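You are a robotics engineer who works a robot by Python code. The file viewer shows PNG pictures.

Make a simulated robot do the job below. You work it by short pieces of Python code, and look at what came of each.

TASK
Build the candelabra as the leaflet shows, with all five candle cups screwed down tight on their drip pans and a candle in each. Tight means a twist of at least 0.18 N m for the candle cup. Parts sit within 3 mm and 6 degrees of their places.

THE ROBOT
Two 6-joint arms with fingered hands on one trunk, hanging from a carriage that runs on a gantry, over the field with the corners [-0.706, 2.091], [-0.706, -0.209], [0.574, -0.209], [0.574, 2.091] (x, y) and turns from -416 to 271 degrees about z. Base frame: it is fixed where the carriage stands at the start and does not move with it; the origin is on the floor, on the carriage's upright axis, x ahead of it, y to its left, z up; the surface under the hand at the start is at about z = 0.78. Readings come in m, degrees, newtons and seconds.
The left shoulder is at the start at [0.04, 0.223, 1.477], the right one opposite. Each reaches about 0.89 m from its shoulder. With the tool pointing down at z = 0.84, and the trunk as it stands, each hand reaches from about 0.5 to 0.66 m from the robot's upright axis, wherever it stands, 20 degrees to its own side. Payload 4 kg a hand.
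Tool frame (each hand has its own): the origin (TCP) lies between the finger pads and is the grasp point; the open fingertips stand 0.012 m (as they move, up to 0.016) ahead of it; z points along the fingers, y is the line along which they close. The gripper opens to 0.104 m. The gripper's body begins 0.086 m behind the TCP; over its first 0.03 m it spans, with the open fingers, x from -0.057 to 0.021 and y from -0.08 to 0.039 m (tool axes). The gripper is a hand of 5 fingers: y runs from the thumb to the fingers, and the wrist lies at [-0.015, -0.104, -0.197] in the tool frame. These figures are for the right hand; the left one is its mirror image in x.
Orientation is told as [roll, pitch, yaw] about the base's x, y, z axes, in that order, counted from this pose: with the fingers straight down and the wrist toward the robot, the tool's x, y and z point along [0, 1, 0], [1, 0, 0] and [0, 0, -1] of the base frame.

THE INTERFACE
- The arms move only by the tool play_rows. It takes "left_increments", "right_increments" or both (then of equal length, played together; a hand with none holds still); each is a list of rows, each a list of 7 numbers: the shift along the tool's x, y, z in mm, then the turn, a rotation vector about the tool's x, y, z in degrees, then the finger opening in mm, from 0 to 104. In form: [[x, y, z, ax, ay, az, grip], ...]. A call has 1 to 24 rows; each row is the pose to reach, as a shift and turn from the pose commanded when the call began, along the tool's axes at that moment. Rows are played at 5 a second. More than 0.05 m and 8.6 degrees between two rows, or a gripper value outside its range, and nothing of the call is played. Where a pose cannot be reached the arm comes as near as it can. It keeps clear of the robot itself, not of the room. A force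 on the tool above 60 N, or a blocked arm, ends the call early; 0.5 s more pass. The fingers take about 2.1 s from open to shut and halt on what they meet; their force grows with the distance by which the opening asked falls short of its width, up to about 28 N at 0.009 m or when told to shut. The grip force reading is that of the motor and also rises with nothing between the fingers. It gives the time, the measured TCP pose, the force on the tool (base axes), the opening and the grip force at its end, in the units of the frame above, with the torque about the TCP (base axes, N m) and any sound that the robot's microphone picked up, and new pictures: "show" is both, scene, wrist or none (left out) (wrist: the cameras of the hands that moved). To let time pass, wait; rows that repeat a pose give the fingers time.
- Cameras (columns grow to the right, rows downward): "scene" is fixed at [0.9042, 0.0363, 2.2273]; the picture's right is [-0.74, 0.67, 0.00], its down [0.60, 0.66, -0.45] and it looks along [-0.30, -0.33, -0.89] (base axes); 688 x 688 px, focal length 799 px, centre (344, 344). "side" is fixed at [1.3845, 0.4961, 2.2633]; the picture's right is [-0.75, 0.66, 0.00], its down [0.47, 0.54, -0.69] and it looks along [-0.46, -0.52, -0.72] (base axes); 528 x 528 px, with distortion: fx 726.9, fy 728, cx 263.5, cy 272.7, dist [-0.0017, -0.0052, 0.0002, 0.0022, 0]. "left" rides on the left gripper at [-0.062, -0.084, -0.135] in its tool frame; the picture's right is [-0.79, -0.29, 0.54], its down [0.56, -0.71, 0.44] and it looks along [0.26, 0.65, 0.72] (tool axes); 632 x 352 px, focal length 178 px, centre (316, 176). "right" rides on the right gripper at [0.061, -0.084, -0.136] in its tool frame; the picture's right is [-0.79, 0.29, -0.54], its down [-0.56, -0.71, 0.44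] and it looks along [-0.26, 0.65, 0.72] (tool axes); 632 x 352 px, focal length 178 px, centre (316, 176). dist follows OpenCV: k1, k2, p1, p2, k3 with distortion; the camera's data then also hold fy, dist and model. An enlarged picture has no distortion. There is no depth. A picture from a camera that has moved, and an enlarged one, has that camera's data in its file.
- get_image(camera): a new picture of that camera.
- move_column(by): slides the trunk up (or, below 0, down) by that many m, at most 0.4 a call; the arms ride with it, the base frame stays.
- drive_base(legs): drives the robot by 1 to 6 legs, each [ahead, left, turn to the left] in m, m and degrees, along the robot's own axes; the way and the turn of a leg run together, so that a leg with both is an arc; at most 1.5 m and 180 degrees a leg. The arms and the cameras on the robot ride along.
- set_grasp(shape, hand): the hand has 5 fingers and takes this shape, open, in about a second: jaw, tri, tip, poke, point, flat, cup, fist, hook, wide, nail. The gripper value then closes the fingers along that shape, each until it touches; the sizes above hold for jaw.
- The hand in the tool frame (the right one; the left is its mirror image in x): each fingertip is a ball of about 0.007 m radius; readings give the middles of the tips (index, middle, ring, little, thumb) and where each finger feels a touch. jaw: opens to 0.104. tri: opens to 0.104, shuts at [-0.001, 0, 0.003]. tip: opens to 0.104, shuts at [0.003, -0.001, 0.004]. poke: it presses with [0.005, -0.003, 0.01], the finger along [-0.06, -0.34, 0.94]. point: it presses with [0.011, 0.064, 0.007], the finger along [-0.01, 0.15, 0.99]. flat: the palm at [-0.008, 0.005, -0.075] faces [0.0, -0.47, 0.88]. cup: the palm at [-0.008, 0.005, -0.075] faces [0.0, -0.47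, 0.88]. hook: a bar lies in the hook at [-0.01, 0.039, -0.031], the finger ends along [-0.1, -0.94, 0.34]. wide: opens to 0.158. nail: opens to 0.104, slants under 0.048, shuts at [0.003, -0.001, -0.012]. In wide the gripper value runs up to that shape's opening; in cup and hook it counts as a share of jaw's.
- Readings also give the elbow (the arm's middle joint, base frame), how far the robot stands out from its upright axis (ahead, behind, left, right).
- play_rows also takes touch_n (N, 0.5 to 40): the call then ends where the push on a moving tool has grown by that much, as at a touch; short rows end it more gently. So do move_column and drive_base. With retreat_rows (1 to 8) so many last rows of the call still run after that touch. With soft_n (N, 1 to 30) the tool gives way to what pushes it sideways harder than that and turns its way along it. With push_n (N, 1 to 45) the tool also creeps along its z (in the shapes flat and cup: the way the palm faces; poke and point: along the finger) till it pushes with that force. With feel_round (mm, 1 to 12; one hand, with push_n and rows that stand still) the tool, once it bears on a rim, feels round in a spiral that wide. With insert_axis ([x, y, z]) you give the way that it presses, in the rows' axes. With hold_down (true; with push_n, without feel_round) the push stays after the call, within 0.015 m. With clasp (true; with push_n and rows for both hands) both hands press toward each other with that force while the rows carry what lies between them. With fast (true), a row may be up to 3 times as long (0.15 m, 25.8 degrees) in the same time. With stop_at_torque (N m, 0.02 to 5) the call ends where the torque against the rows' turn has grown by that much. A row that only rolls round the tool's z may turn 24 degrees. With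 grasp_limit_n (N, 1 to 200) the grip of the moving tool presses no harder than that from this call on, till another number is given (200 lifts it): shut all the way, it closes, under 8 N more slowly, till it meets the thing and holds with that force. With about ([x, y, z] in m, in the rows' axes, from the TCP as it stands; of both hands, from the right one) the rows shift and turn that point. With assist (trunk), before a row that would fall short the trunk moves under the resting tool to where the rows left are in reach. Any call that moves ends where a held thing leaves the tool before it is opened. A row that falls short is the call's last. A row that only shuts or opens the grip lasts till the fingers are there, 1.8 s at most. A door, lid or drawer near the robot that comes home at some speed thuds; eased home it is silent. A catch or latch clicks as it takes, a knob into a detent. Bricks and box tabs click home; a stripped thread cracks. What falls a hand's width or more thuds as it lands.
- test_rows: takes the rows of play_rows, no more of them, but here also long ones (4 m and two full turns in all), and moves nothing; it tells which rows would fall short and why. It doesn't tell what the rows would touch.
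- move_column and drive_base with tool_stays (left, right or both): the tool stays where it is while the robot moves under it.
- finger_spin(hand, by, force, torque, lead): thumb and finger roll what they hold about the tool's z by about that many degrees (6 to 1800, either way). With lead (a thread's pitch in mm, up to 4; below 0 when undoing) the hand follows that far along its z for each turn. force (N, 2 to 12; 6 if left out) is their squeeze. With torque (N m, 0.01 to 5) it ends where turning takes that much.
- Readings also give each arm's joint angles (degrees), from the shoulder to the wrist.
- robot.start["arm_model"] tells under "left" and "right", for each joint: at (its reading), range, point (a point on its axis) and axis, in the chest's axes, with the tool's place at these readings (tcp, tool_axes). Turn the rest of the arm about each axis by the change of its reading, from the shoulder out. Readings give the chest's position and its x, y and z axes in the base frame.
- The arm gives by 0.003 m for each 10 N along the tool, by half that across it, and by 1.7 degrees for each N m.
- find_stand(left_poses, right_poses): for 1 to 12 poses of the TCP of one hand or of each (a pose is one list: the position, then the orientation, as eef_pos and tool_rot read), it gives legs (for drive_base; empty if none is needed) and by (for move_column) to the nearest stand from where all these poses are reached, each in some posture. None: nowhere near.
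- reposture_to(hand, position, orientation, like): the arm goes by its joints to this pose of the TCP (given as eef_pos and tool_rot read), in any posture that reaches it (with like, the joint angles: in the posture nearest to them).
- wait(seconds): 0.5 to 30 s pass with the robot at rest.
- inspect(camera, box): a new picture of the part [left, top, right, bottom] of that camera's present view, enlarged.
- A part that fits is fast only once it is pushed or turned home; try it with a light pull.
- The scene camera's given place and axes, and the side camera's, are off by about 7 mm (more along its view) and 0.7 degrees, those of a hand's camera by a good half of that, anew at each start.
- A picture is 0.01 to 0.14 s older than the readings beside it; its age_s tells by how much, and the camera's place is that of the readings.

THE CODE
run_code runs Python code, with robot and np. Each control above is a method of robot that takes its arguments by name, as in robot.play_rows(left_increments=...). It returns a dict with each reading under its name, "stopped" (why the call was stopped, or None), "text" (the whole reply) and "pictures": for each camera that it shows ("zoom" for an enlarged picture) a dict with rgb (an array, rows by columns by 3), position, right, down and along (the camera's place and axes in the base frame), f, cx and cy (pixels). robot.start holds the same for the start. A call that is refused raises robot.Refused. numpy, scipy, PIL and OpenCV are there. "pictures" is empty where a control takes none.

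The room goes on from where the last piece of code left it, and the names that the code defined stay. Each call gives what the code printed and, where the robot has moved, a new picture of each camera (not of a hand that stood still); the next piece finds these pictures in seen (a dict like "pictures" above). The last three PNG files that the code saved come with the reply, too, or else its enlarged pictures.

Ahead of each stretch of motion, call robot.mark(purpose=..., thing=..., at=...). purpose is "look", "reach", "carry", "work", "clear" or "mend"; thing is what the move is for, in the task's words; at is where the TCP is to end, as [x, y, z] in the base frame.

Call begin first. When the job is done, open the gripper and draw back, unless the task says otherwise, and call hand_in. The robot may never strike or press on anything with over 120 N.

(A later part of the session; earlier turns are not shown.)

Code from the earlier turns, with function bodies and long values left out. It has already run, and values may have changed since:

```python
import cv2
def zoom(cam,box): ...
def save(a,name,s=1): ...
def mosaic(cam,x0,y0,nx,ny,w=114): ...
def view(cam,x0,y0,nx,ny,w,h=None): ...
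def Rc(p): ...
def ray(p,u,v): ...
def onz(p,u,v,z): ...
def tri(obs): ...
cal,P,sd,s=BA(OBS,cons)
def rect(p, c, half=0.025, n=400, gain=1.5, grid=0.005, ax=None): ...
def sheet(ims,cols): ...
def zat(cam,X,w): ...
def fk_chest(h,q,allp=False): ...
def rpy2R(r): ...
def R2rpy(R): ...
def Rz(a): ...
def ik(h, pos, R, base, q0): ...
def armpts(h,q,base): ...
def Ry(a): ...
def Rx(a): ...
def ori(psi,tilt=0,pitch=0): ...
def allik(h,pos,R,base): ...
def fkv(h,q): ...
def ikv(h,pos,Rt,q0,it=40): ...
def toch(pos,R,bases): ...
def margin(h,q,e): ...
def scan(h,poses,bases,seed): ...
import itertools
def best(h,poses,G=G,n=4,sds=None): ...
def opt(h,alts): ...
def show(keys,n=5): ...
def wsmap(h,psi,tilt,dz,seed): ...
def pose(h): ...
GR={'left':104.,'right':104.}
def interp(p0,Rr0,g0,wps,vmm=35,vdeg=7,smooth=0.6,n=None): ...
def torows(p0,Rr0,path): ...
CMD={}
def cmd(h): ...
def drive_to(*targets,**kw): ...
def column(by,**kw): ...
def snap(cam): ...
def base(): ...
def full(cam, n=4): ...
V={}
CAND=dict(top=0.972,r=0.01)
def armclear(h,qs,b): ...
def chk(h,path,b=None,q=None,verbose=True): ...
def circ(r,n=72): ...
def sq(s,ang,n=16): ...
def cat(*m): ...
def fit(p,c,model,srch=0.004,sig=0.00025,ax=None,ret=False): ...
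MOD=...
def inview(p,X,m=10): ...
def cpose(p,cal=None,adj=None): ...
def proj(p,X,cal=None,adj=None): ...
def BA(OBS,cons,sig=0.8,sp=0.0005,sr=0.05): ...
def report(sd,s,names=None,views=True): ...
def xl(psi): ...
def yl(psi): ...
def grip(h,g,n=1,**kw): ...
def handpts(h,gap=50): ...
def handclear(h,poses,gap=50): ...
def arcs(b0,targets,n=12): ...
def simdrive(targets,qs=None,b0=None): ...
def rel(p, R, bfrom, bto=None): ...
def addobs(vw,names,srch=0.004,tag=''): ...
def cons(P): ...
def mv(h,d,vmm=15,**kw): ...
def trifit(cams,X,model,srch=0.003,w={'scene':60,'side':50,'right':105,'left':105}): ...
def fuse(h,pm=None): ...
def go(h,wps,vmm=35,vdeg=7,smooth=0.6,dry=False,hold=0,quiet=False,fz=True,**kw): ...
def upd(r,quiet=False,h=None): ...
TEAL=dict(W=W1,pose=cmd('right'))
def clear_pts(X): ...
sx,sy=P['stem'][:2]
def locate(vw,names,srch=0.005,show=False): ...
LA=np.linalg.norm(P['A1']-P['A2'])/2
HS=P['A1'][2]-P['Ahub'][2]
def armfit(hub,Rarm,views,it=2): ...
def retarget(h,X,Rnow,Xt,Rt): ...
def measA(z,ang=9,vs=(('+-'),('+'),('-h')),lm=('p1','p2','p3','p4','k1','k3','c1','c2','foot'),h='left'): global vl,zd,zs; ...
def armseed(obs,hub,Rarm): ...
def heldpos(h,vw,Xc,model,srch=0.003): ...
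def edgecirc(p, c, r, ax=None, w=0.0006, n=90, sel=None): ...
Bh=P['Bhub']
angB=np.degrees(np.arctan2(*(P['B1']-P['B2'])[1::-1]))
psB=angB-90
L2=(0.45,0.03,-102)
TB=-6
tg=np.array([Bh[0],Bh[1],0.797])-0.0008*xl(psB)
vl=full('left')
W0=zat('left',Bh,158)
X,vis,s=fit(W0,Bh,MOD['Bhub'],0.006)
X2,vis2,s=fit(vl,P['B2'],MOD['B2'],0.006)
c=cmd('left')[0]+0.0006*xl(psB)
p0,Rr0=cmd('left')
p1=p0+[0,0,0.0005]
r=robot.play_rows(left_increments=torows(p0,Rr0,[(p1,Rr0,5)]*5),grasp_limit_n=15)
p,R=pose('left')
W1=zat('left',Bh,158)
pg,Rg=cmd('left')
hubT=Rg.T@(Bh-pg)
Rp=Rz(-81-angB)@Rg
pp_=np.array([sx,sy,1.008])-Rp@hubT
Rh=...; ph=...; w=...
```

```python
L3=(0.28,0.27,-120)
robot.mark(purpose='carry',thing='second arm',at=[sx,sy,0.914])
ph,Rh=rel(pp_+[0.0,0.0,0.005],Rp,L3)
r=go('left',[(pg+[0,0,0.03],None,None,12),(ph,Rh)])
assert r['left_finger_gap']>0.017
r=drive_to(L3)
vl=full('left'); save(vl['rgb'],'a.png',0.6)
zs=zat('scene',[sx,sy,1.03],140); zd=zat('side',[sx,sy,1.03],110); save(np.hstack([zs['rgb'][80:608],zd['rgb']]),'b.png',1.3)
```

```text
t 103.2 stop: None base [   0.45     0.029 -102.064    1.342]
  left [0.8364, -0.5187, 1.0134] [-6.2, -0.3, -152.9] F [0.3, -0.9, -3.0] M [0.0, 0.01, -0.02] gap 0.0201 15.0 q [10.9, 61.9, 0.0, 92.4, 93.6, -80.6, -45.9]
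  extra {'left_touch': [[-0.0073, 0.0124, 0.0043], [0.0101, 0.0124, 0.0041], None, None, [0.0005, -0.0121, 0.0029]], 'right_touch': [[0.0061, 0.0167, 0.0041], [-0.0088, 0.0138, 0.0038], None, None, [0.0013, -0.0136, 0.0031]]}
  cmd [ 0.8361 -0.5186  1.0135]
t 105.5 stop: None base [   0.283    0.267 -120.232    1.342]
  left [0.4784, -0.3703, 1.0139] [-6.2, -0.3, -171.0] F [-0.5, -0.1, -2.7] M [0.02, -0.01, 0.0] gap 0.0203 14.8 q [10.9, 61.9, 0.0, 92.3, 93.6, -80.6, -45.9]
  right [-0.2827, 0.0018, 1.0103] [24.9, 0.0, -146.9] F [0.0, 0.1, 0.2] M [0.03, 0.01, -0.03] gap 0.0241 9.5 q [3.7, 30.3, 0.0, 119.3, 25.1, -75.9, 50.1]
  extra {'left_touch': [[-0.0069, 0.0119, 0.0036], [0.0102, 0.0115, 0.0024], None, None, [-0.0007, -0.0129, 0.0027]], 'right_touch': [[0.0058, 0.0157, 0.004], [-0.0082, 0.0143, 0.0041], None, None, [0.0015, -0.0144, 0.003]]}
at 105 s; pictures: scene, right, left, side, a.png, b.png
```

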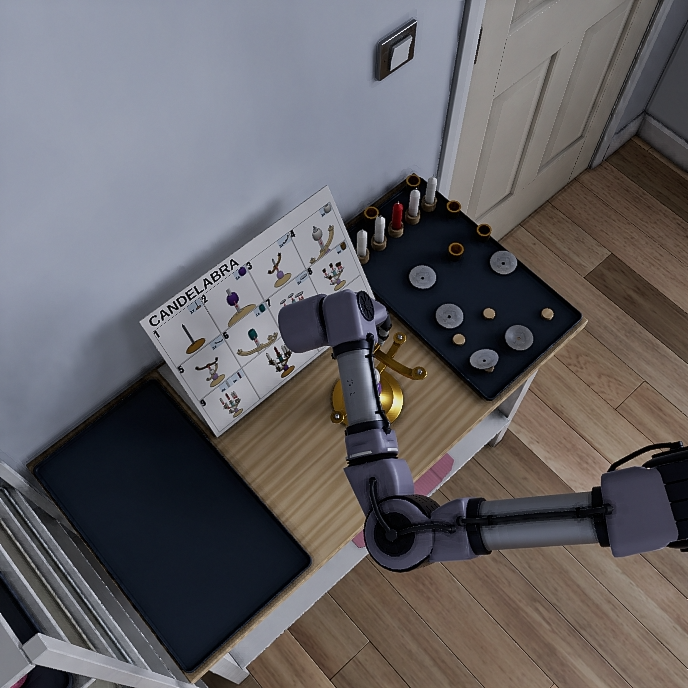

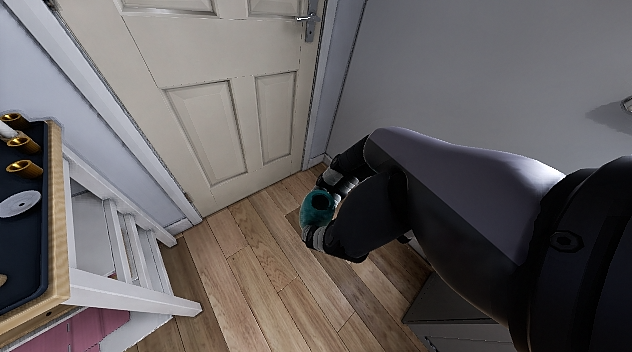

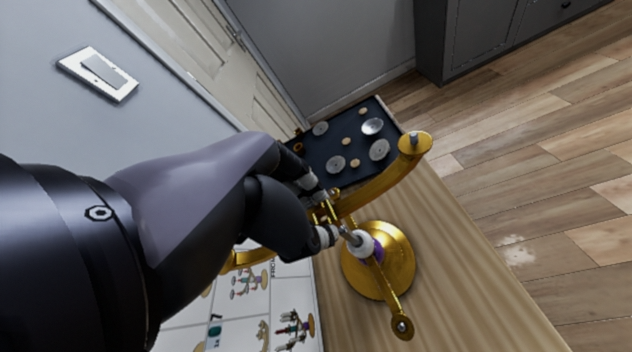

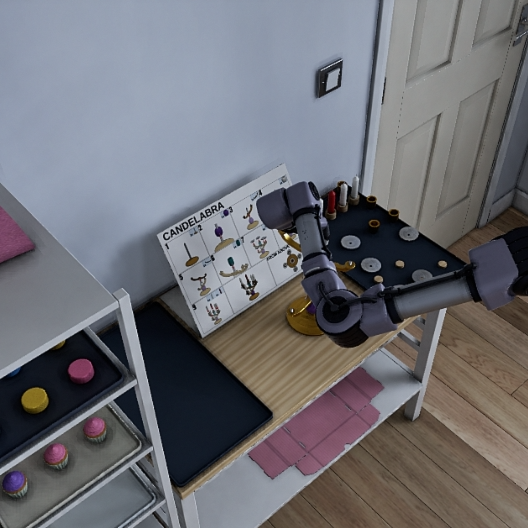

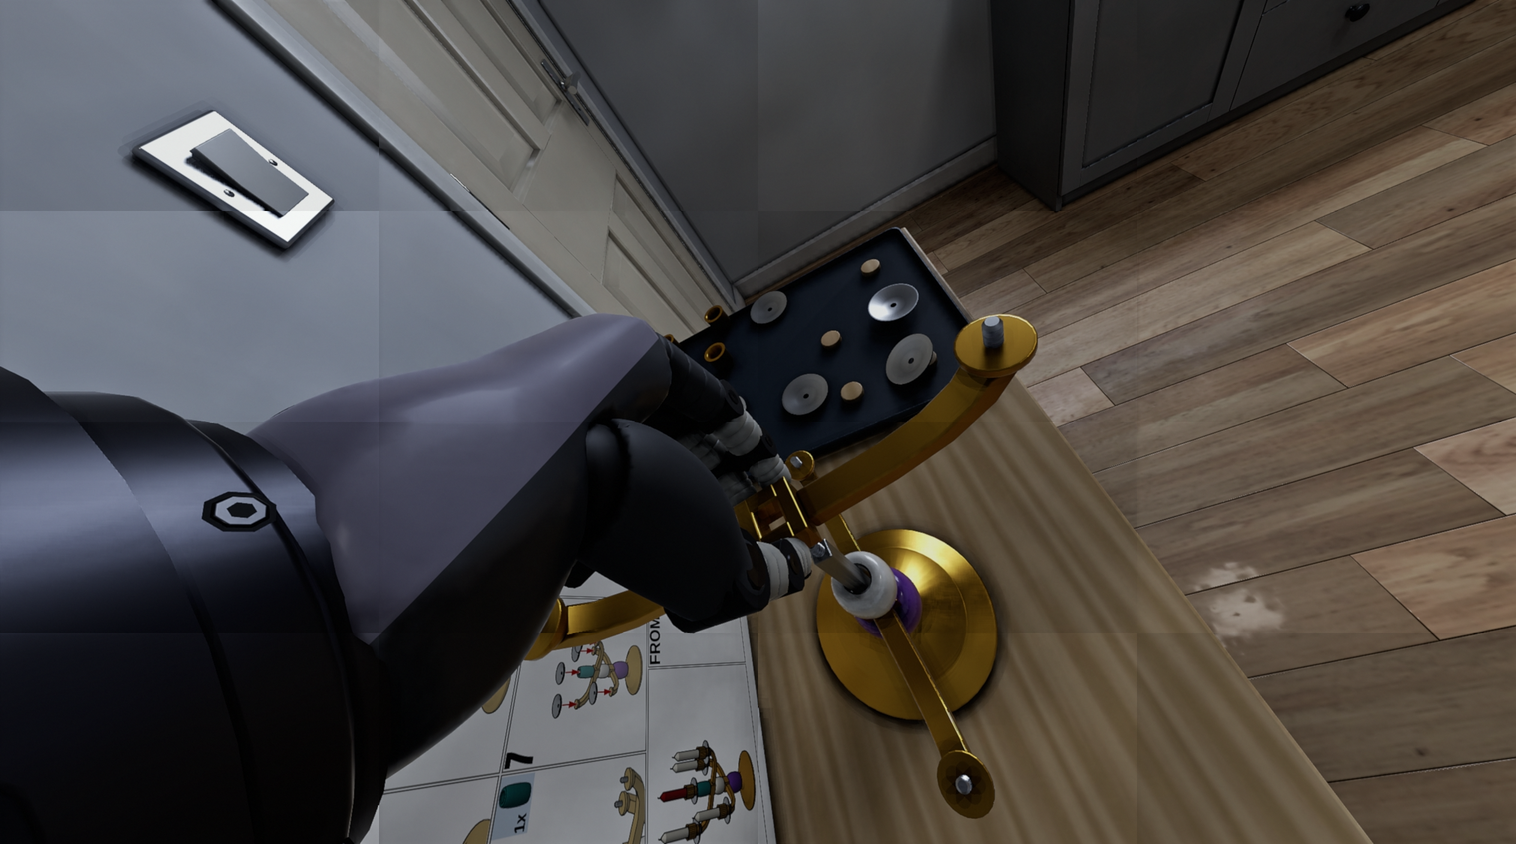

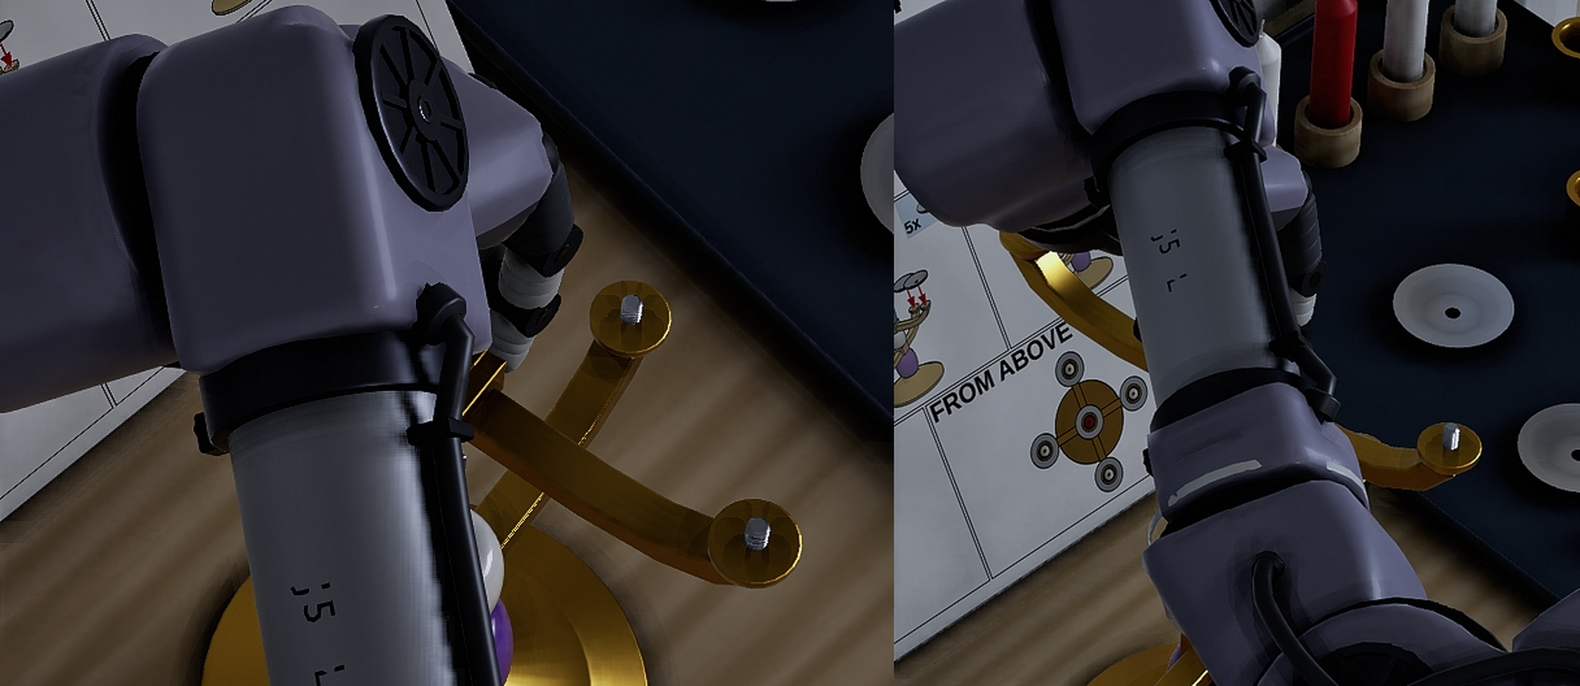

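```python
za=zat('scene',[sx,sy,0.887],130)
for n,s_ in (('E',1),('Wst',-1)):
    X0=np.array([sx,sy,0.8671+HS])+Rz(11.5)@[s_*LA,0,0]; P[n]=fit(za,X0,circ(.012))[0]; MOD[n]=circ(.012); print(n,P[n],X0)
lmB=('p2','p3','p4','k1','k2','k3','c2','foot','E','stem')
ims=locate(vl,lmB,0.004)
hb,Ra_,ims2=armfit(np.array([sx,sy,1.013]),Rz(99),[(zs,'+'),(zd,'+'),(vl,'+h')],it=3); print(sx,sy)
save(sheet(ims2+ims,5),'a.png')
```

```text
E [ 0.5746 -0.3502  0.8875] [ 0.5749 -0.3502  0.8875]
Wst [ 0.3824 -0.3894  0.8875] [ 0.3826 -0.3894  0.8875]
 located [1.13 0.05 0.8 ] [-0.003 -0.071 -0.023] sd [0.37 0.32 0.58] {'p2': 0.4, 'p3': 0.2, 'p4': 0.4, 'k1': 0.4, 'k2': 0.3, 'k3': 0.6, 'c2': 0.2, 'foot': 1.0, 'E': 0.8, 'stem': 1.0}
   scene + [-0.16 -0.06 -0.  ] 3.4
   side + [-0.18 -0.15 -0.  ] 3.8
   left + [ 0.14 -0.   -0.  ] 3.1
   left h [-0.01  0.03  0.  ] 2.9
 hub [ 0.4788 -0.3714  1.0114] yaw,pitch,roll [100.81  -0.81  -0.  ] sd [0.34 0.12 0.48] [3.   0.33 0.67] cost 0.5
0.47872767653088205 -0.3697959000905852
at 105 s; pictures: a.png
```

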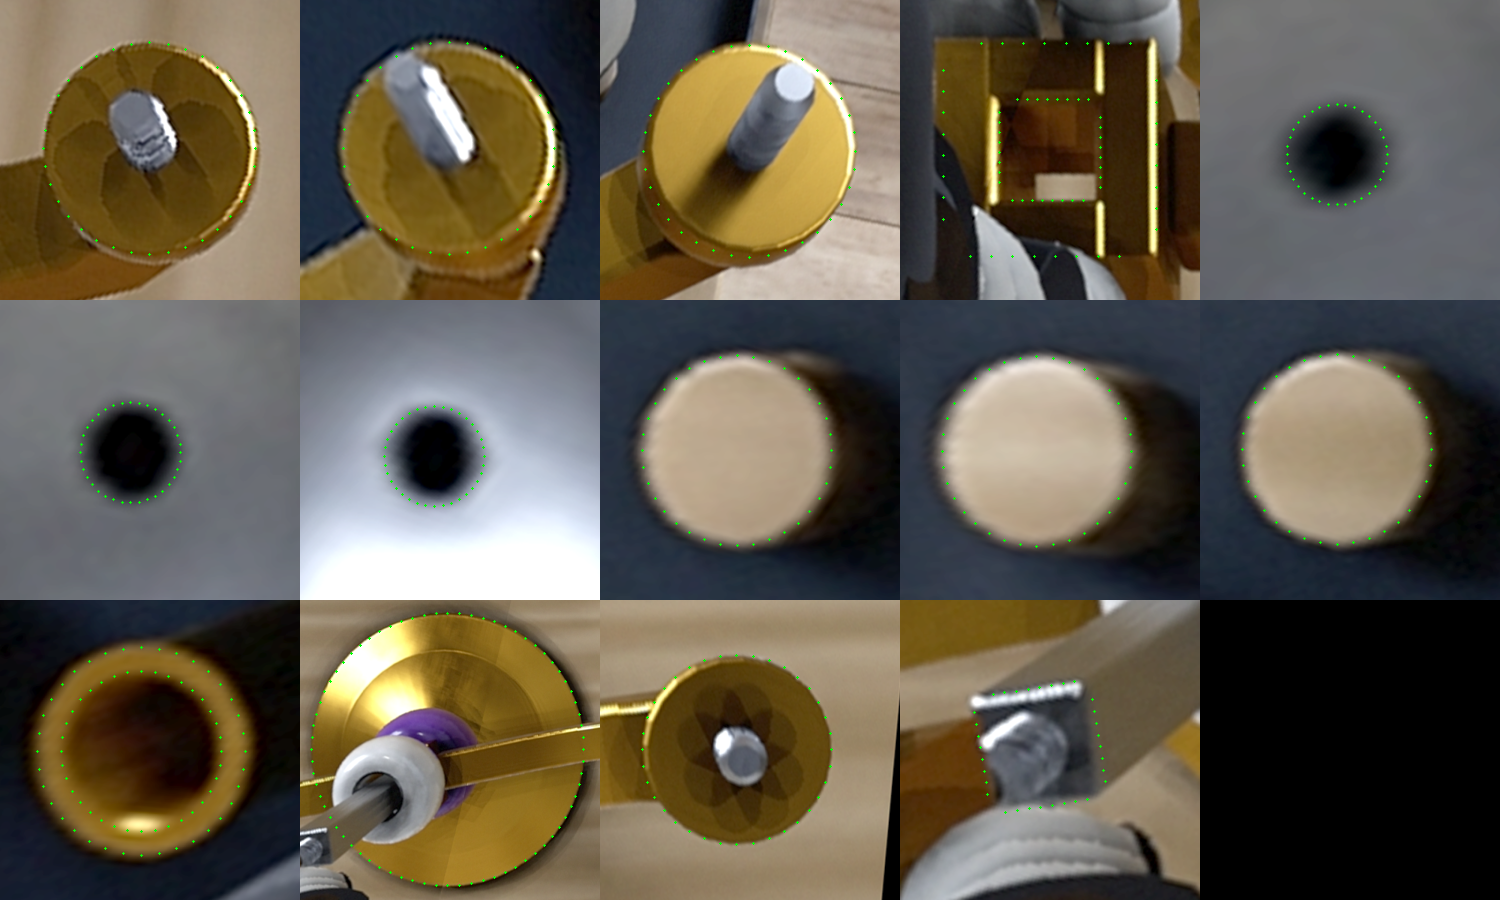

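```python
pt,Rt=retarget('left',hb,Ra_,[sx,sy,0.977],Rz(99))
r=go('left',[(pt+[0,0,0.014],Rt,None,10),(pt,None,None,5)],fz=False,touch_n=2.5)
hb,Ra_,ims2=measA(0.977,99,('+','+','+h'),('p2','p3','p4','k1','k2','k3','foot','E')); print(sx,sy)
W2=zat('left',hb,79); save(np.clip(W2['rgb']*1.8,0,255),'b.png',1.5); save(sheet(ims2,4),'a.png')
```

```text
t 107.4 stop: None base [   0.283    0.267 -120.24     1.342]
  left [0.4775, -0.3683, 0.9796] [-5.3, 0.0, -172.7] F [0.3, -0.6, -3.2] M [0.03, 0.04, -0.04] gap 0.0199 15.6 q [10.2, 58.0, 0.0, 90.1, 90.1, -80.6, -50.4]
  extra {'left_touch': [[-0.0076, 0.0117, 0.0037], [0.011, 0.0122, 0.004], None, None, [0.0006, -0.0126, 0.003]], 'right_touch': [[0.0061, 0.0162, 0.0037], [-0.008, 0.0142, 0.0039], None, None, [0.0013, -0.0135, 0.003]]}
  cmd [ 0.4784 -0.3686  0.9795]
 located [0.74 1.53 1.2 ] [ 0.006  0.012 -0.017] sd [0.31 0.33 0.52] {'p2': 0.3, 'p3': 0.2, 'p4': 0.7, 'k1': 0.3, 'k2': 0.3, 'k3': 0.3, 'foot': 1.2, 'E': 0.5}
   scene + [-0.33 -0.07  0.  ] 3.5
   side + [-0.45 -0.32  0.  ] 3.8
   left + [ 0.44 -0.08  0.  ] 3.2
   left h [ 0.03 -0.91  0.  ] 2.8
 hub [ 0.4788 -0.37    0.9795] yaw,pitch,roll [97.94  1.06  0.  ] sd [0.33 0.12 0.48] [3.   0.32 0.64] cost 3.8
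0.47872767653088205 -0.3697959000905852
at 107 s; pictures: scene, left, side, b.png, a.png
```

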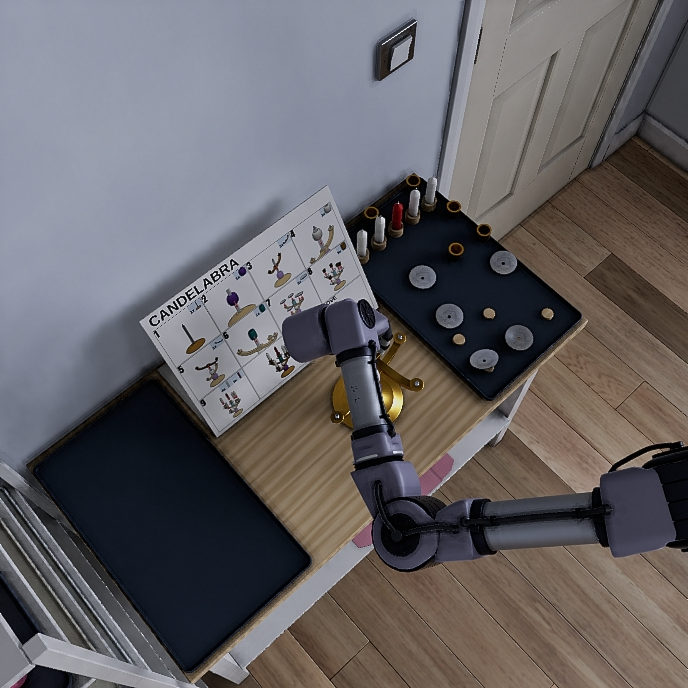

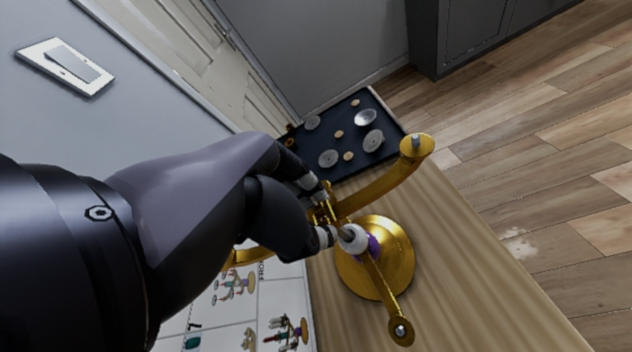

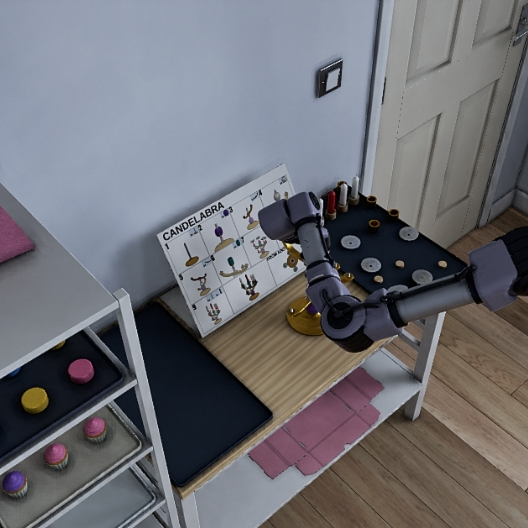

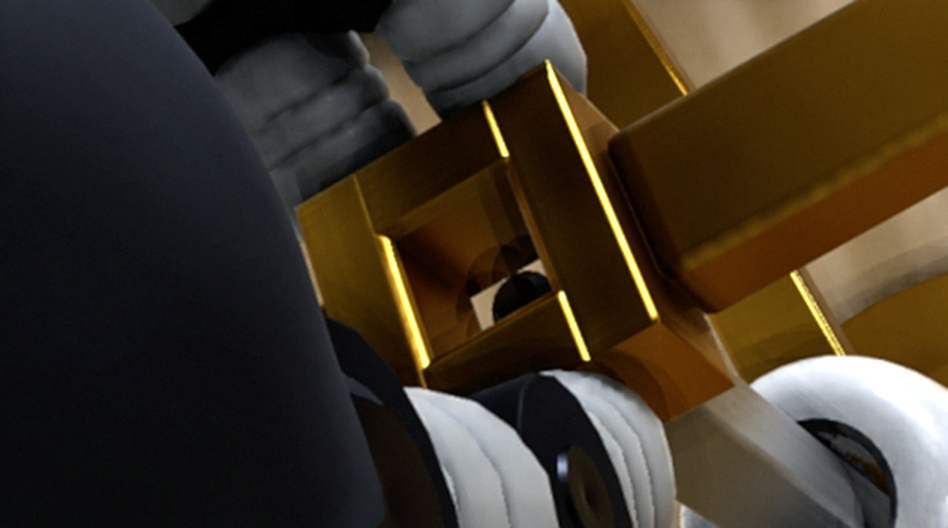

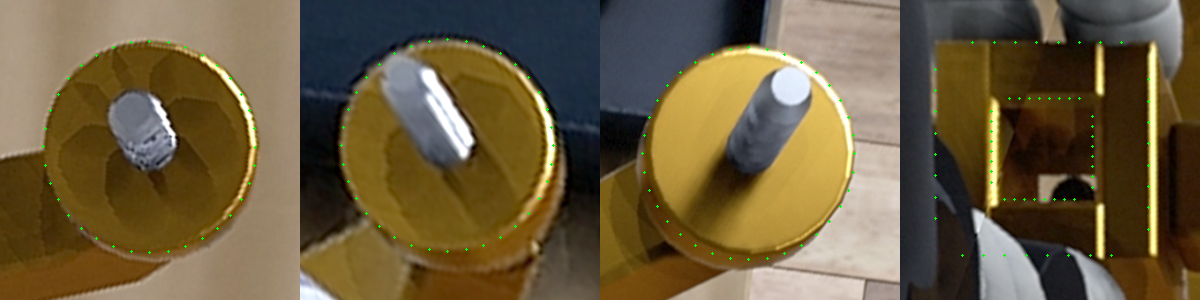

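```python
W2['vid']=vl['vid']
def wire(p,segs,s=2,gain=1.8):
    im=cv2.resize(np.clip(p['rgb']*gain,0,255).astype(np.uint8),None,fx=s,fy=s,interpolation=cv2.INTER_CUBIC)
    for pts,col in segs:
        uv=proj(p,np.array(pts))*s-.5
        cv2.polylines(im,[(uv*16).astype(np.int32)],False,col,1,cv2.LINE_AA,4)
    return im
def box(c,R,s,z): return [c+R@[a*s/2,b*s/2,z] for a,b in [(1,1),(1,-1),(-1,-1),(-1,1),(1,1)]]
def ring(c,r,R=np.eye(3)): return [np.array(c)+R@[r*np.cos(t),r*np.sin(t),0] for t in np.linspace(0,2*np.pi,49)]
G_=(0,255,0);R_=(255,0,0)
stp=np.array([sx,sy,P['stem'][2]])
segs=[(box(hb,Ra_,.025,0),G_),(box(hb,Ra_,.0118,0),G_),(box(hb,Ra_,.025,-.016),G_),(box(hb,Ra_,.0118,-.016),G_),(ring(stp+[0,0,.011],.002),R_),(ring(stp+[0,0,.0095],.0029),R_),(box(stp,Rz(9),.01,0),R_),(box(stp,Rz(9),.01,-.04),R_)]
save(wire(W2,segs),'a.png')
```

```text
at 107 s; pictures: a.png
```

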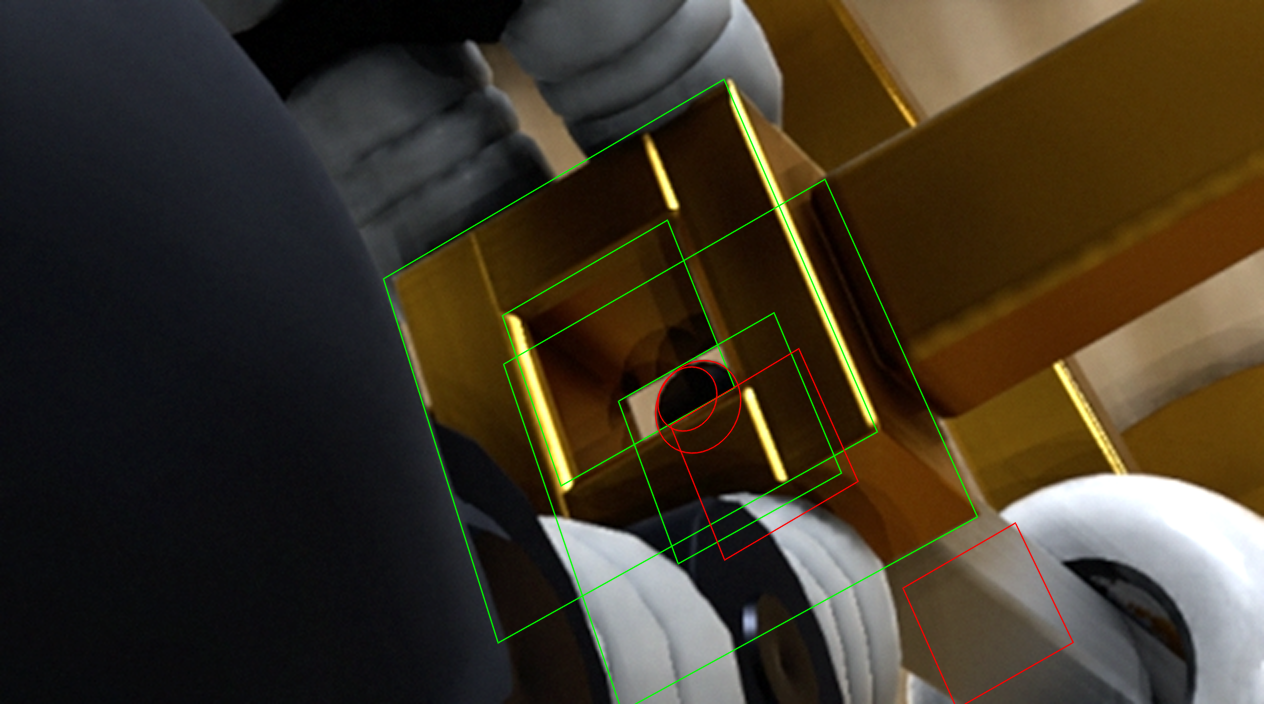

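```python
c=cmd('left')[0]
r=go('left',[(c+[0,0,-0.003],None,None,3),(c+[0,0,-0.010],None,None,2),(c+[0,0,-0.058],None,None,8),(c+[0,0,-0.071],None,None,2)],fz=False,touch_n=3.5)
hb,Ra_,ims2=measA(pose('left')[0][2],99,('+','+','+h'),('p2','p3','p4','k1','k2','k3','foot','E')); print(sx,sy)
W2=zat('left',hb,158); save(np.clip(W2['rgb']*1.8,0,255),'b.png',1.5); save(sheet(ims2,4),'a.png')
```

```text
t 111.8 stop: stopped in row 17 (left hand): the force on the tool changed by as much as was asked; the commanded pose now lies on the row's line, as far along as the tool got base [   0.283    0.267 -120.24     1.342]
  left [0.4783, -0.3692, 0.9162] [-5.3, -0.1, -172.7] F [0.9, -0.3, -1.2] M [0.02, 0.02, -0.01] gap 0.0202 15.2 q [10.9, 50.3, 0.0, 82.7, 83.5, -80.3, -57.5]
  extra {'left_touch': [[-0.0072, 0.0119, 0.0036], [0.0101, 0.0121, 0.0028], None, None, [0.0, -0.0134, 0.0036]], 'right_touch': [[0.0063, 0.0168, 0.0044], [-0.008, 0.0136, 0.0039], None, None, [0.0004, -0.0141, 0.0038]]}
  cmd [ 0.4784 -0.3686  0.9162]
 located [0.64 1.36 0.67] [-0.005  0.006 -0.024] sd [0.25 0.27 0.45] {'p2': 0.6, 'p3': 0.2, 'p4': 0.5, 'k1': 0.4, 'k2': 0.4, 'k3': 0.6, 'foot': 1.6, 'E': 0.5}
   scene + [-0.04  0.46 -0.  ] 3.3
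   side + [ 0.48 -0.27  0.  ] 1.4
   left + [-0.16  0.12 -0.  ] 3.5
   left h [ 0.03  0.   -0.  ] 1.9
 hub [ 0.479  -0.37    0.9162] yaw,pitch,roll [99.32  0.54  0.  ] sd [0.34 0.12 0.48] [3.   0.33 0.66] cost 3.1
0.47872767653088205 -0.3697959000905852
at 112 s; pictures: scene, left, side, b.png, a.png
```

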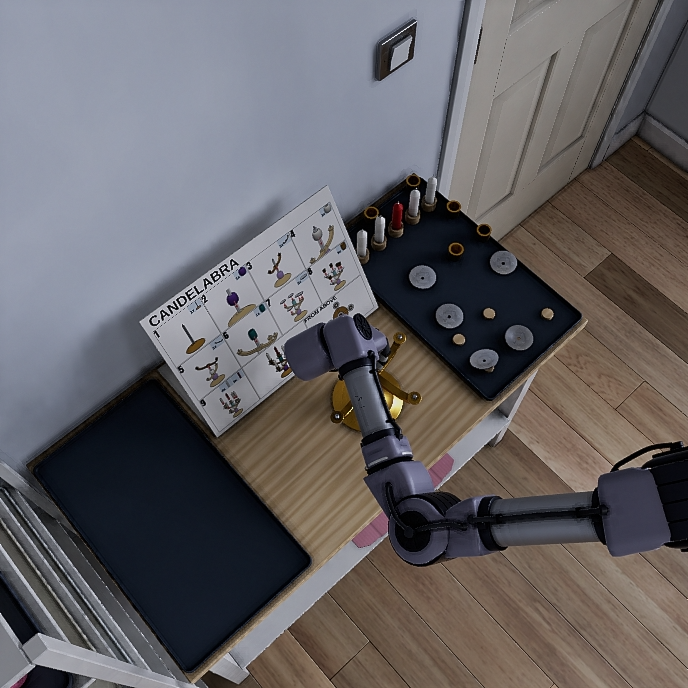

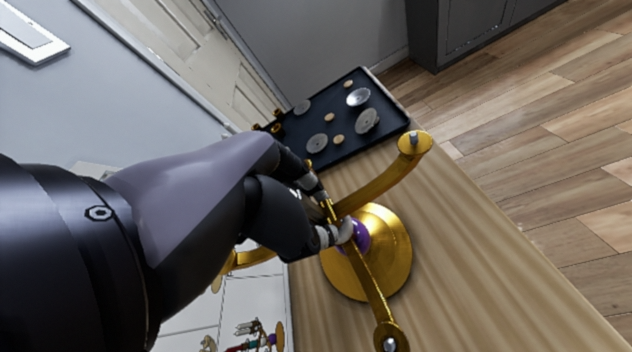

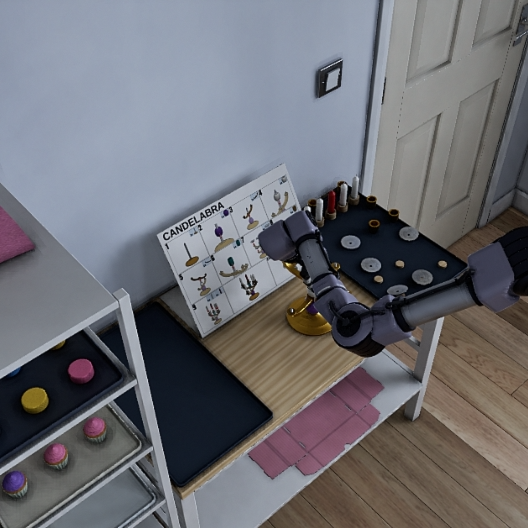

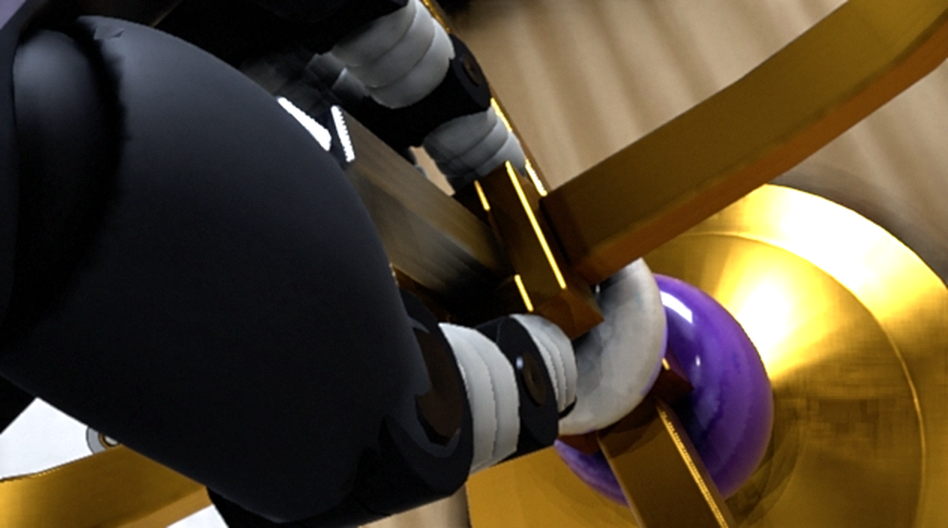

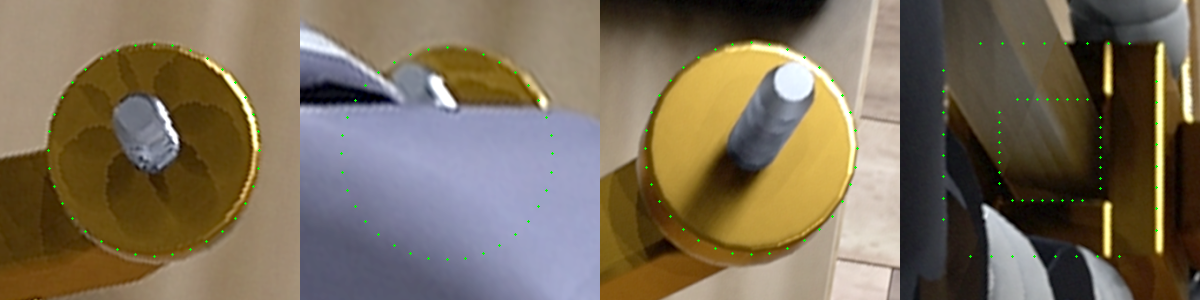

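```python
robot.mark(purpose='clear',thing='second arm',at=[0.40,-0.26,1.03])
r=grip('left',44)
b=base(); pk=Rz(b[2])@np.array([0.43,0.36,0])+[b[0],b[1],1.02]; print(pk)
c=cmd('left')[0]
w=[(c+[0,0,0.085],None,None,22),(pk,ori(b[2]+0,0))]
pth=go('left',w,dry=True)
r=go('left',w)
zs=zat('scene',[sx,sy,0.92],140)
SITE=dict(C=np.array([sx,sy,0.9595]),N=np.array([sx,sy,0.9365])+Rz(99)@[LA,0,0],S=np.array([sx,sy,0.9365])-Rz(99)@[LA,0,0],E=np.array([sx,sy,0.8875])+Rz(9)@[LA,0,0],W=np.array([sx,sy,0.8875])-Rz(9)@[LA,0,0])
G=np.array(list(itertools.product(np.arange(0.12,0.58,0.05),np.arange(-0.1,0.36,0.05),np.arange(-110,-25,10),[1.342,1.40])))
T={}
for n,pss in dict(C=(-40,-60,-80),N=(-40,-60,-80),S=(-30,-45),W=(-30,-45,-60),E=(-95,-110)).items():
    T[n]=opt('right',[[(SITE[n]+[0,0,0.01],ori(p_)),(SITE[n]+[0,0,0.07],ori(p_))] for p_ in pss])
for n in ('p1','p2','p3','p4','p5','c1','c2'):
    T[n]=opt('right',[[(P[n]+[0,0,0.01],ori(p_)),(P[n]+[0,0,0.12],ori(p_))] for p_ in (-50,-70,-90,-110)])
show(['C','N','S','W','E','p1','p3','p4','p5']); show(['C','N','S','W','p1','p3','p4','p5','p2']); show(['C','N','S','W','E']);show(['C','N','S','W','p1','p3','p4','p5'])
save(zs['rgb'],'a.png')
```

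```text
t 113.5 stop: None base [   0.283    0.267 -120.24     1.342]
  left [0.4787, -0.37, 0.9169] [-5.3, 0.0, -172.7] F [-0.24, -0.23, -0.19] M [0.03, 0.06, 0.03] gap 0.0434 0.1 q [11.0, 50.3, 0.0, 82.5, 83.5, -80.4, -57.6]
  extra {'right_touch': [[0.0049, 0.0162, 0.0032], [-0.0082, 0.0134, 0.0039], None, None, [0.0016, -0.0146, 0.003]]}
  tips [[-0.0079, 0.0291, 0.004], [0.0099, 0.0297, 0.0037], [0.0258, -0.0069, -0.0565], [0.0411, -0.0094, -0.062], [0.0003, -0.0294, 0.0039]]
[ 0.3773 -0.2855  1.02  ]
 chk 14 rows; margins [35, 34, 34, 34, 37, 44, 37, 30, 25, 20, 16, 12, 10, 10] q end [ -5.  39. 134.  28. -85.  26.] max step 16.0 elbow [0.6372 0.0051 1.0724] wrist [ 0.4428 -0.2028  1.2172]
 arm clearance {'wall': 0.263, 'shelf': 0.297, 'leaf': 0.194, 'cand': 0.071, 'table': 0.246}
 hand {'wall': 0.266, 'shelf': 0.463, 'leaf': 0.145, 'cand': 0.0, 'table': 0.12}
t 116.9 stop: None base [   0.283    0.267 -120.24     1.342]
  left [0.378, -0.2874, 1.0193] [0.1, 0.0, -120.1] F [-0.4, 0.7, 0.0] M [-0.01, -0.03, 0.0] gap 0.0435 0.1 q [-4.7, 38.8, 0.0, 133.4, 27.9, -85.3, 25.7]
  extra {'right_touch': [[0.0058, 0.016, 0.0035], [-0.008, 0.0146, 0.0043], None, None, [0.0013, -0.014, 0.0028]]}
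  cmd [ 0.3776 -0.2864  1.0196]
['C', 'N', 'S', 'W', 'E', 'p1', 'p3', 'p4', 'p5']
   [  0.22   0.3  -30.     1.4 ] [('C', 37, 0), ('N', 31, 0), ('S', 43, 1), ('W', 46, 2), ('E', 25, 0), ('p1', 30, 2), ('p2', -99, 0), ('p3', 43, 2), ('p4', 24, 3), ('p5', 28, 2), ('c1', -99, 0), ('c2', 37, 3)]
   [  0.27    0.35  -40.      1.342] [('C', 30, 0), ('N', 25, 0), ('S', 26, 1), ('W', 44, 0), ('E', 21, 0), ('p1', 21, 2), ('p2', -99, 0), ('p3', 46, 2), ('p4', 22, 3), ('p5', 28, 0), ('c1', 37, 3), ('c2', 36, 2)]
   [  0.32   0.3  -40.     1.4 ] [('C', 35, 0), ('N', 28, 1), ('S', 45, 1), ('W', 47, 0), ('E', 21, 0), ('p1', 26, 2), ('p2', -99, 0), ('p3', 41, 3), ('p4', 20, 3), ('p5', 30, 3), ('c1', 27, 3), ('c2', 37, 3)]
   [  0.22   0.25 -30.     1.4 ] [('C', 33, 0), ('N', 25, 0), ('S', 45, 0), ('W', 38, 0), ('E', 20, 0), ('p1', 42, 3), ('p2', -99, 0), ('p3', 37, 2), ('p4', 19, 3), ('p5', 24, 3), ('c1', -99, 0), ('c2', -99, 0)]
   [  0.17   0.25 -30.     1.4 ] [('C', 33, 0), ('N', 26, 0), ('S', 44, 0), ('W', 43, 0), ('E', 18, 0), ('p1', 39, 3), ('p2', -99, 0), ('p3', 41, 2), ('p4', 23, 3), ('p5', 28, 2), ('c1', -99, 0), ('c2', 41, 3)]
['C', 'N', 'S', 'W', 'p1', 'p3', 'p4', 'p5', 'p2']
   [  0.27   0.3  -40.     1.4 ] [('C', 34, 0), ('N', 31, 0), ('S', 39, 1), ('W', 50, 0), ('E', 18, 0), ('p1', 24, 2), ('p2', 27, 3), ('p3', 40, 2), ('p4', 27, 3), ('p5', 30, 2), ('c1', 35, 3), ('c2', 38, 3)]
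   [  0.22   0.3  -40.     1.4 ] [('C', 33, 0), ('N', 24, 0), ('S', 24, 1), ('W', 45, 0), ('E', -99, 0), ('p1', 22, 1), ('p2', 40, 3), ('p3', 42, 2), ('p4', 30, 3), ('p5', 33, 2), ('c1', 40, 3), ('c2', 36, 3)]
   [  0.37   0.25 -50.     1.4 ] [('C', 28, 0), ('N', 21, 0), ('S', 38, 0), ('W', 40, 0), ('E', 8, 0), ('p1', 33, 3), ('p2', 25, 3), ('p3', 40, 3), ('p4', 23, 3), ('p5', 27, 3), ('c1', 33, 3), ('c2', 40, 3)]
   [  0.12   0.25 -30.     1.4 ] [('C', 32, 0), ('N', 21, 0), ('S', 32, 1), ('W', 44, 0), ('E', -99, 0), ('p1', 39, 2), ('p2', 29, 3), ('p3', 40, 1), ('p4', 24, 2), ('p5', 29, 1), ('c1', 27, 3), ('c2', 43, 2)]
   [  0.47   0.25 -60.     1.4 ] [('C', 28, 1), ('N', 20, 1), ('S', 35, 0), ('W', 43, 0), ('E', 6, 0), ('p1', 23, 2), ('p2', 26, 3), ('p3', 42, 3), ('p4', 24, 3), ('p5', 29, 3), ('c1', 19, 3), ('c2', 30, 3)]
['C', 'N', 'S', 'W', 'E']
   [  0.27   0.35 -30.     1.4 ] [('C', 44, 0), ('N', 33, 1), ('S', 33, 1), ('W', 46, 2), ('E', 29, 0), ('p1', -99, 0), ('p2', -99, 0), ('p3', 45, 3), ('p4', -99, 0), ('p5', 31, 3), ('c1', 13, 3), ('c2', 24, 3)]
   [  0.37   0.35 -40.     1.4 ] [('C', 42, 0), ('N', 29, 1), ('S', 37, 1), ('W', 46, 0), ('E', 28, 0), ('p1', -99, 0), ('p2', 22, 3), ('p3', 41, 3), ('p4', -99, 0), ('p5', 35, 3), ('c1', -99, 0), ('c2', -99, 0)]
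   [  0.52   0.35 -50.     1.4 ] [('C', 46, 0), ('N', 27, 0), ('S', 37, 1), ('W', 50, 0), ('E', 31, 0), ('p1', -99, 0), ('p2', -99, 0), ('p3', 29, 3), ('p4', -99, 0), ('p5', 27, 3), ('c1', -99, 0), ('c2', -99, 0)]
   [  0.32   0.35 -30.     1.4 ] [('C', 44, 0), ('N', 27, 0), ('S', 43, 1), ('W', 40, 2), ('E', 35, 0), ('p1', -99, 0), ('p2', -99, 0), ('p3', 36, 3), ('p4', -99, 0), ('p5', 24, 3), ('c1', 2, 3), ('c2', 22, 3)]
   [  0.42   0.35 -40.     1.4 ] [('C', 44, 0), ('N', 26, 2), ('S', 43, 1), ('W', 40, 2), ('E', 32, 0), ('p1', -99, 0), ('p2', 16, 3), ('p3', 37, 3), ('p4', -99, 0), ('p5', 23, 3), ('c1', -99, 0), ('c2', -99, 0)]
['C', 'N', 'S', 'W', 'p1', 'p3', 'p4', 'p5']
   [  0.17   0.3  -30.     1.4 ] [('C', 37, 0), ('N', 33, 0), ('S', 29, 1), ('W', 50, 1), ('E', -99, 0), ('p1', 27, 2), ('p2', 18, 3), ('p3', 45, 2), ('p4', 26, 3), ('p5', 33, 2), ('c1', 19, 3), ('c2', 43, 3)]
   [  0.27   0.3  -40.     1.4 ] [('C', 34, 0), ('N', 31, 0), ('S', 39, 1), ('W', 50, 0), ('E', 18, 0), ('p1', 24, 2), ('p2', 27, 3), ('p3', 40, 2), ('p4', 27, 3), ('p5', 30, 2), ('c1', 35, 3), ('c2', 38, 3)]
   [  0.22   0.3  -30.     1.4 ] [('C', 37, 0), ('N', 31, 0), ('S', 43, 1), ('W', 46, 2), ('E', 25, 0), ('p1', 30, 2), ('p2', -99, 0), ('p3', 43, 2), ('p4', 24, 3), ('p5', 28, 2), ('c1', -99, 0), ('c2', 37, 3)]
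   [  0.17   0.25 -30.     1.4 ] [('C', 33, 0), ('N', 26, 0), ('S', 44, 0), ('W', 43, 0), ('E', 18, 0), ('p1', 39, 3), ('p2', -99, 0), ('p3', 41, 2), ('p4', 23, 3), ('p5', 28, 2), ('c1', -99, 0), ('c2', 41, 3)]
   [  0.22   0.3  -40.     1.4 ] [('C', 33, 0), ('N', 24, 0), ('S', 24, 1), ('W', 45, 0), ('E', -99, 0), ('p1', 22, 1), ('p2', 40, 3), ('p3', 42, 2), ('p4', 30, 3), ('p5', 33, 2), ('c1', 40, 3), ('c2', 36, 3)]
at 117 s; pictures: scene, left, side, a.png
```

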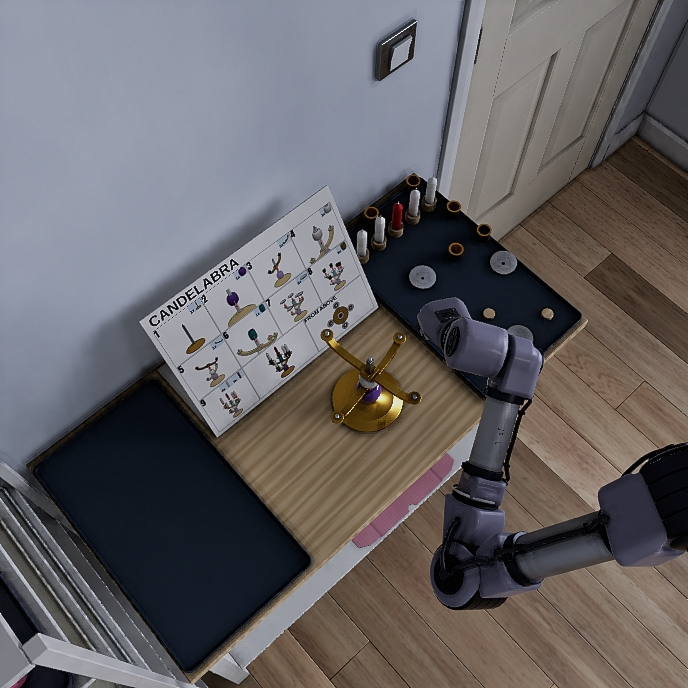

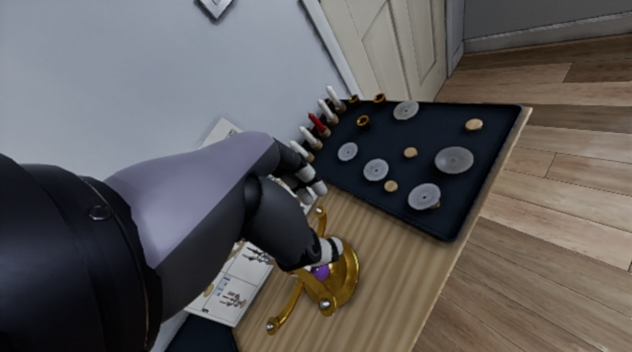

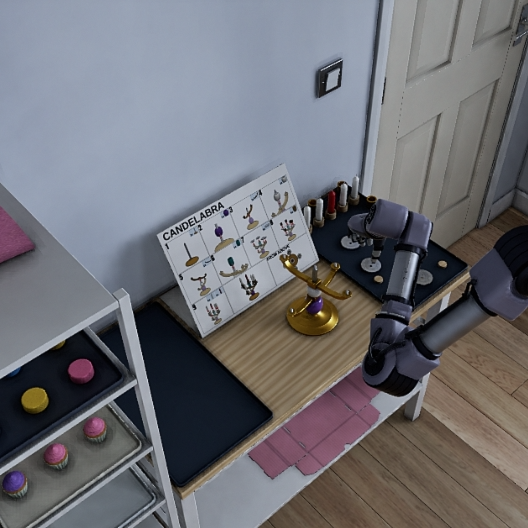

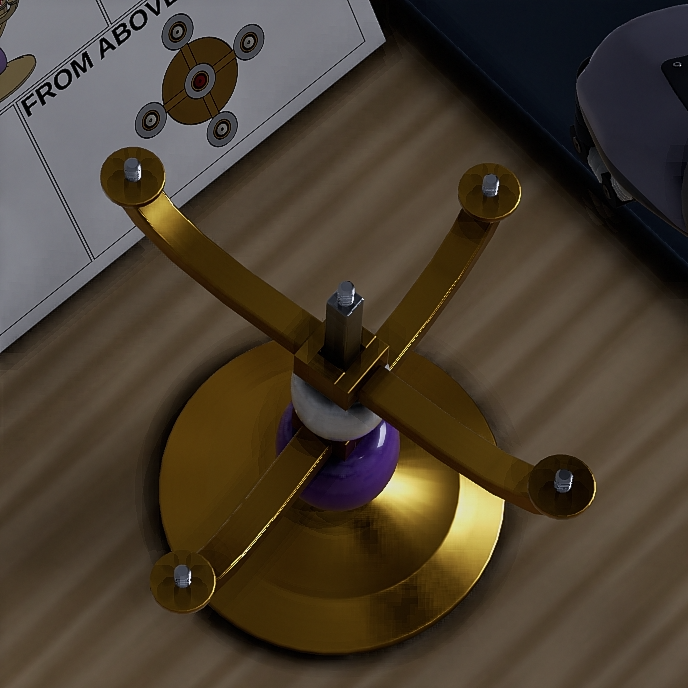

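```python
M1=(0.28,0.29,-40)
CAND.update(r=0.11,top=0.97)
robot.mark(purpose='carry',thing='teal bead',at=[sx,sy,0.943])
r=column(0.058)
simdrive([M1])
r=drive_to(M1)
W2=zat('right',pose('right')[0],105)
save(np.vstack([TEAL['W']['rgb'],W2['rgb']]),'a.png')
print(TEAL['W']['cx'],TEAL['W']['cy'],W2['cx'],W2['cy'])
```

```text
t 118.1 stop: None base [   0.283    0.269 -120.24     1.399]
  left [0.3776, -0.2861, 1.0755] [0.1, 0.1, -120.1] F [-0.3, -0.5, 0.1] M [0.01, -0.02, 0.03] gap 0.0435 0.1 q [-4.4, 38.5, 0.0, 133.3, 27.9, -85.6, 25.3]
  right [-0.2838, 0.0011, 1.0679] [24.9, 0.0, -146.9] F [-0.2, -0.1, -1.0] M [0.04, -0.01, -0.02] gap 0.0241 10.6 q [3.8, 30.2, 0.0, 119.3, 25.1, -76.1, 50.1]
  extra {'right_touch': [[0.0055, 0.0156, 0.0043], [-0.008, 0.0135, 0.0032], None, None, [0.0015, -0.0139, 0.0026]]}
 x range 0.285 y min 0.271
  left arm {'wall': 0.45, 'shelf': 0.351, 'leaf': 0.429, 'cand': 0.215, 'table': 0.355} 
      hand {'wall': 0.362, 'shelf': 0.278, 'leaf': 0.303, 'cand': 0.081, 'table': 0.274} end [0.8423 0.2892 1.0762] [  0.1   0.1 -40. ]
  right arm {'wall': 0.373, 'shelf': 0.659, 'leaf': 0.351, 'cand': 0.186, 'table': 0.288} 
      hand {'wall': 0.298, 'shelf': 0.576, 'leaf': 0.231, 'cand': 0.075, 'table': 0.268} end [ 0.4469 -0.3131  1.0676] [ 24.9  -0.  -66.7]
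t 122.1 stop: None base [  0.279   0.289 -39.925   1.399]
  left [0.8428, 0.2882, 1.0772] [0.0, 0.1, -39.9] F [0.4, 0.3, 0.0] M [-0.04, 0.02, 0.03] gap 0.0435 0.0 q [-4.4, 38.8, 0.0, 133.5, 28.1, -85.6, 25.6]
  right [0.4483, -0.3147, 1.069] [24.8, -0.1, -66.6] F [0.4, -0.5, 0.7] M [-0.01, -0.01, -0.03] gap 0.0241 9.7 q [3.8, 30.3, 0.0, 119.4, 25.1, -76.2, 50.1]
  extra {'right_touch': [[0.0069, 0.0163, 0.0039], [-0.0085, 0.0138, 0.0047], None, None, [0.0009, -0.0134, 0.003]]}
307.0 -40.7 294.9 -34.7
at 122 s; pictures: scene, right, left, side, a.png
```

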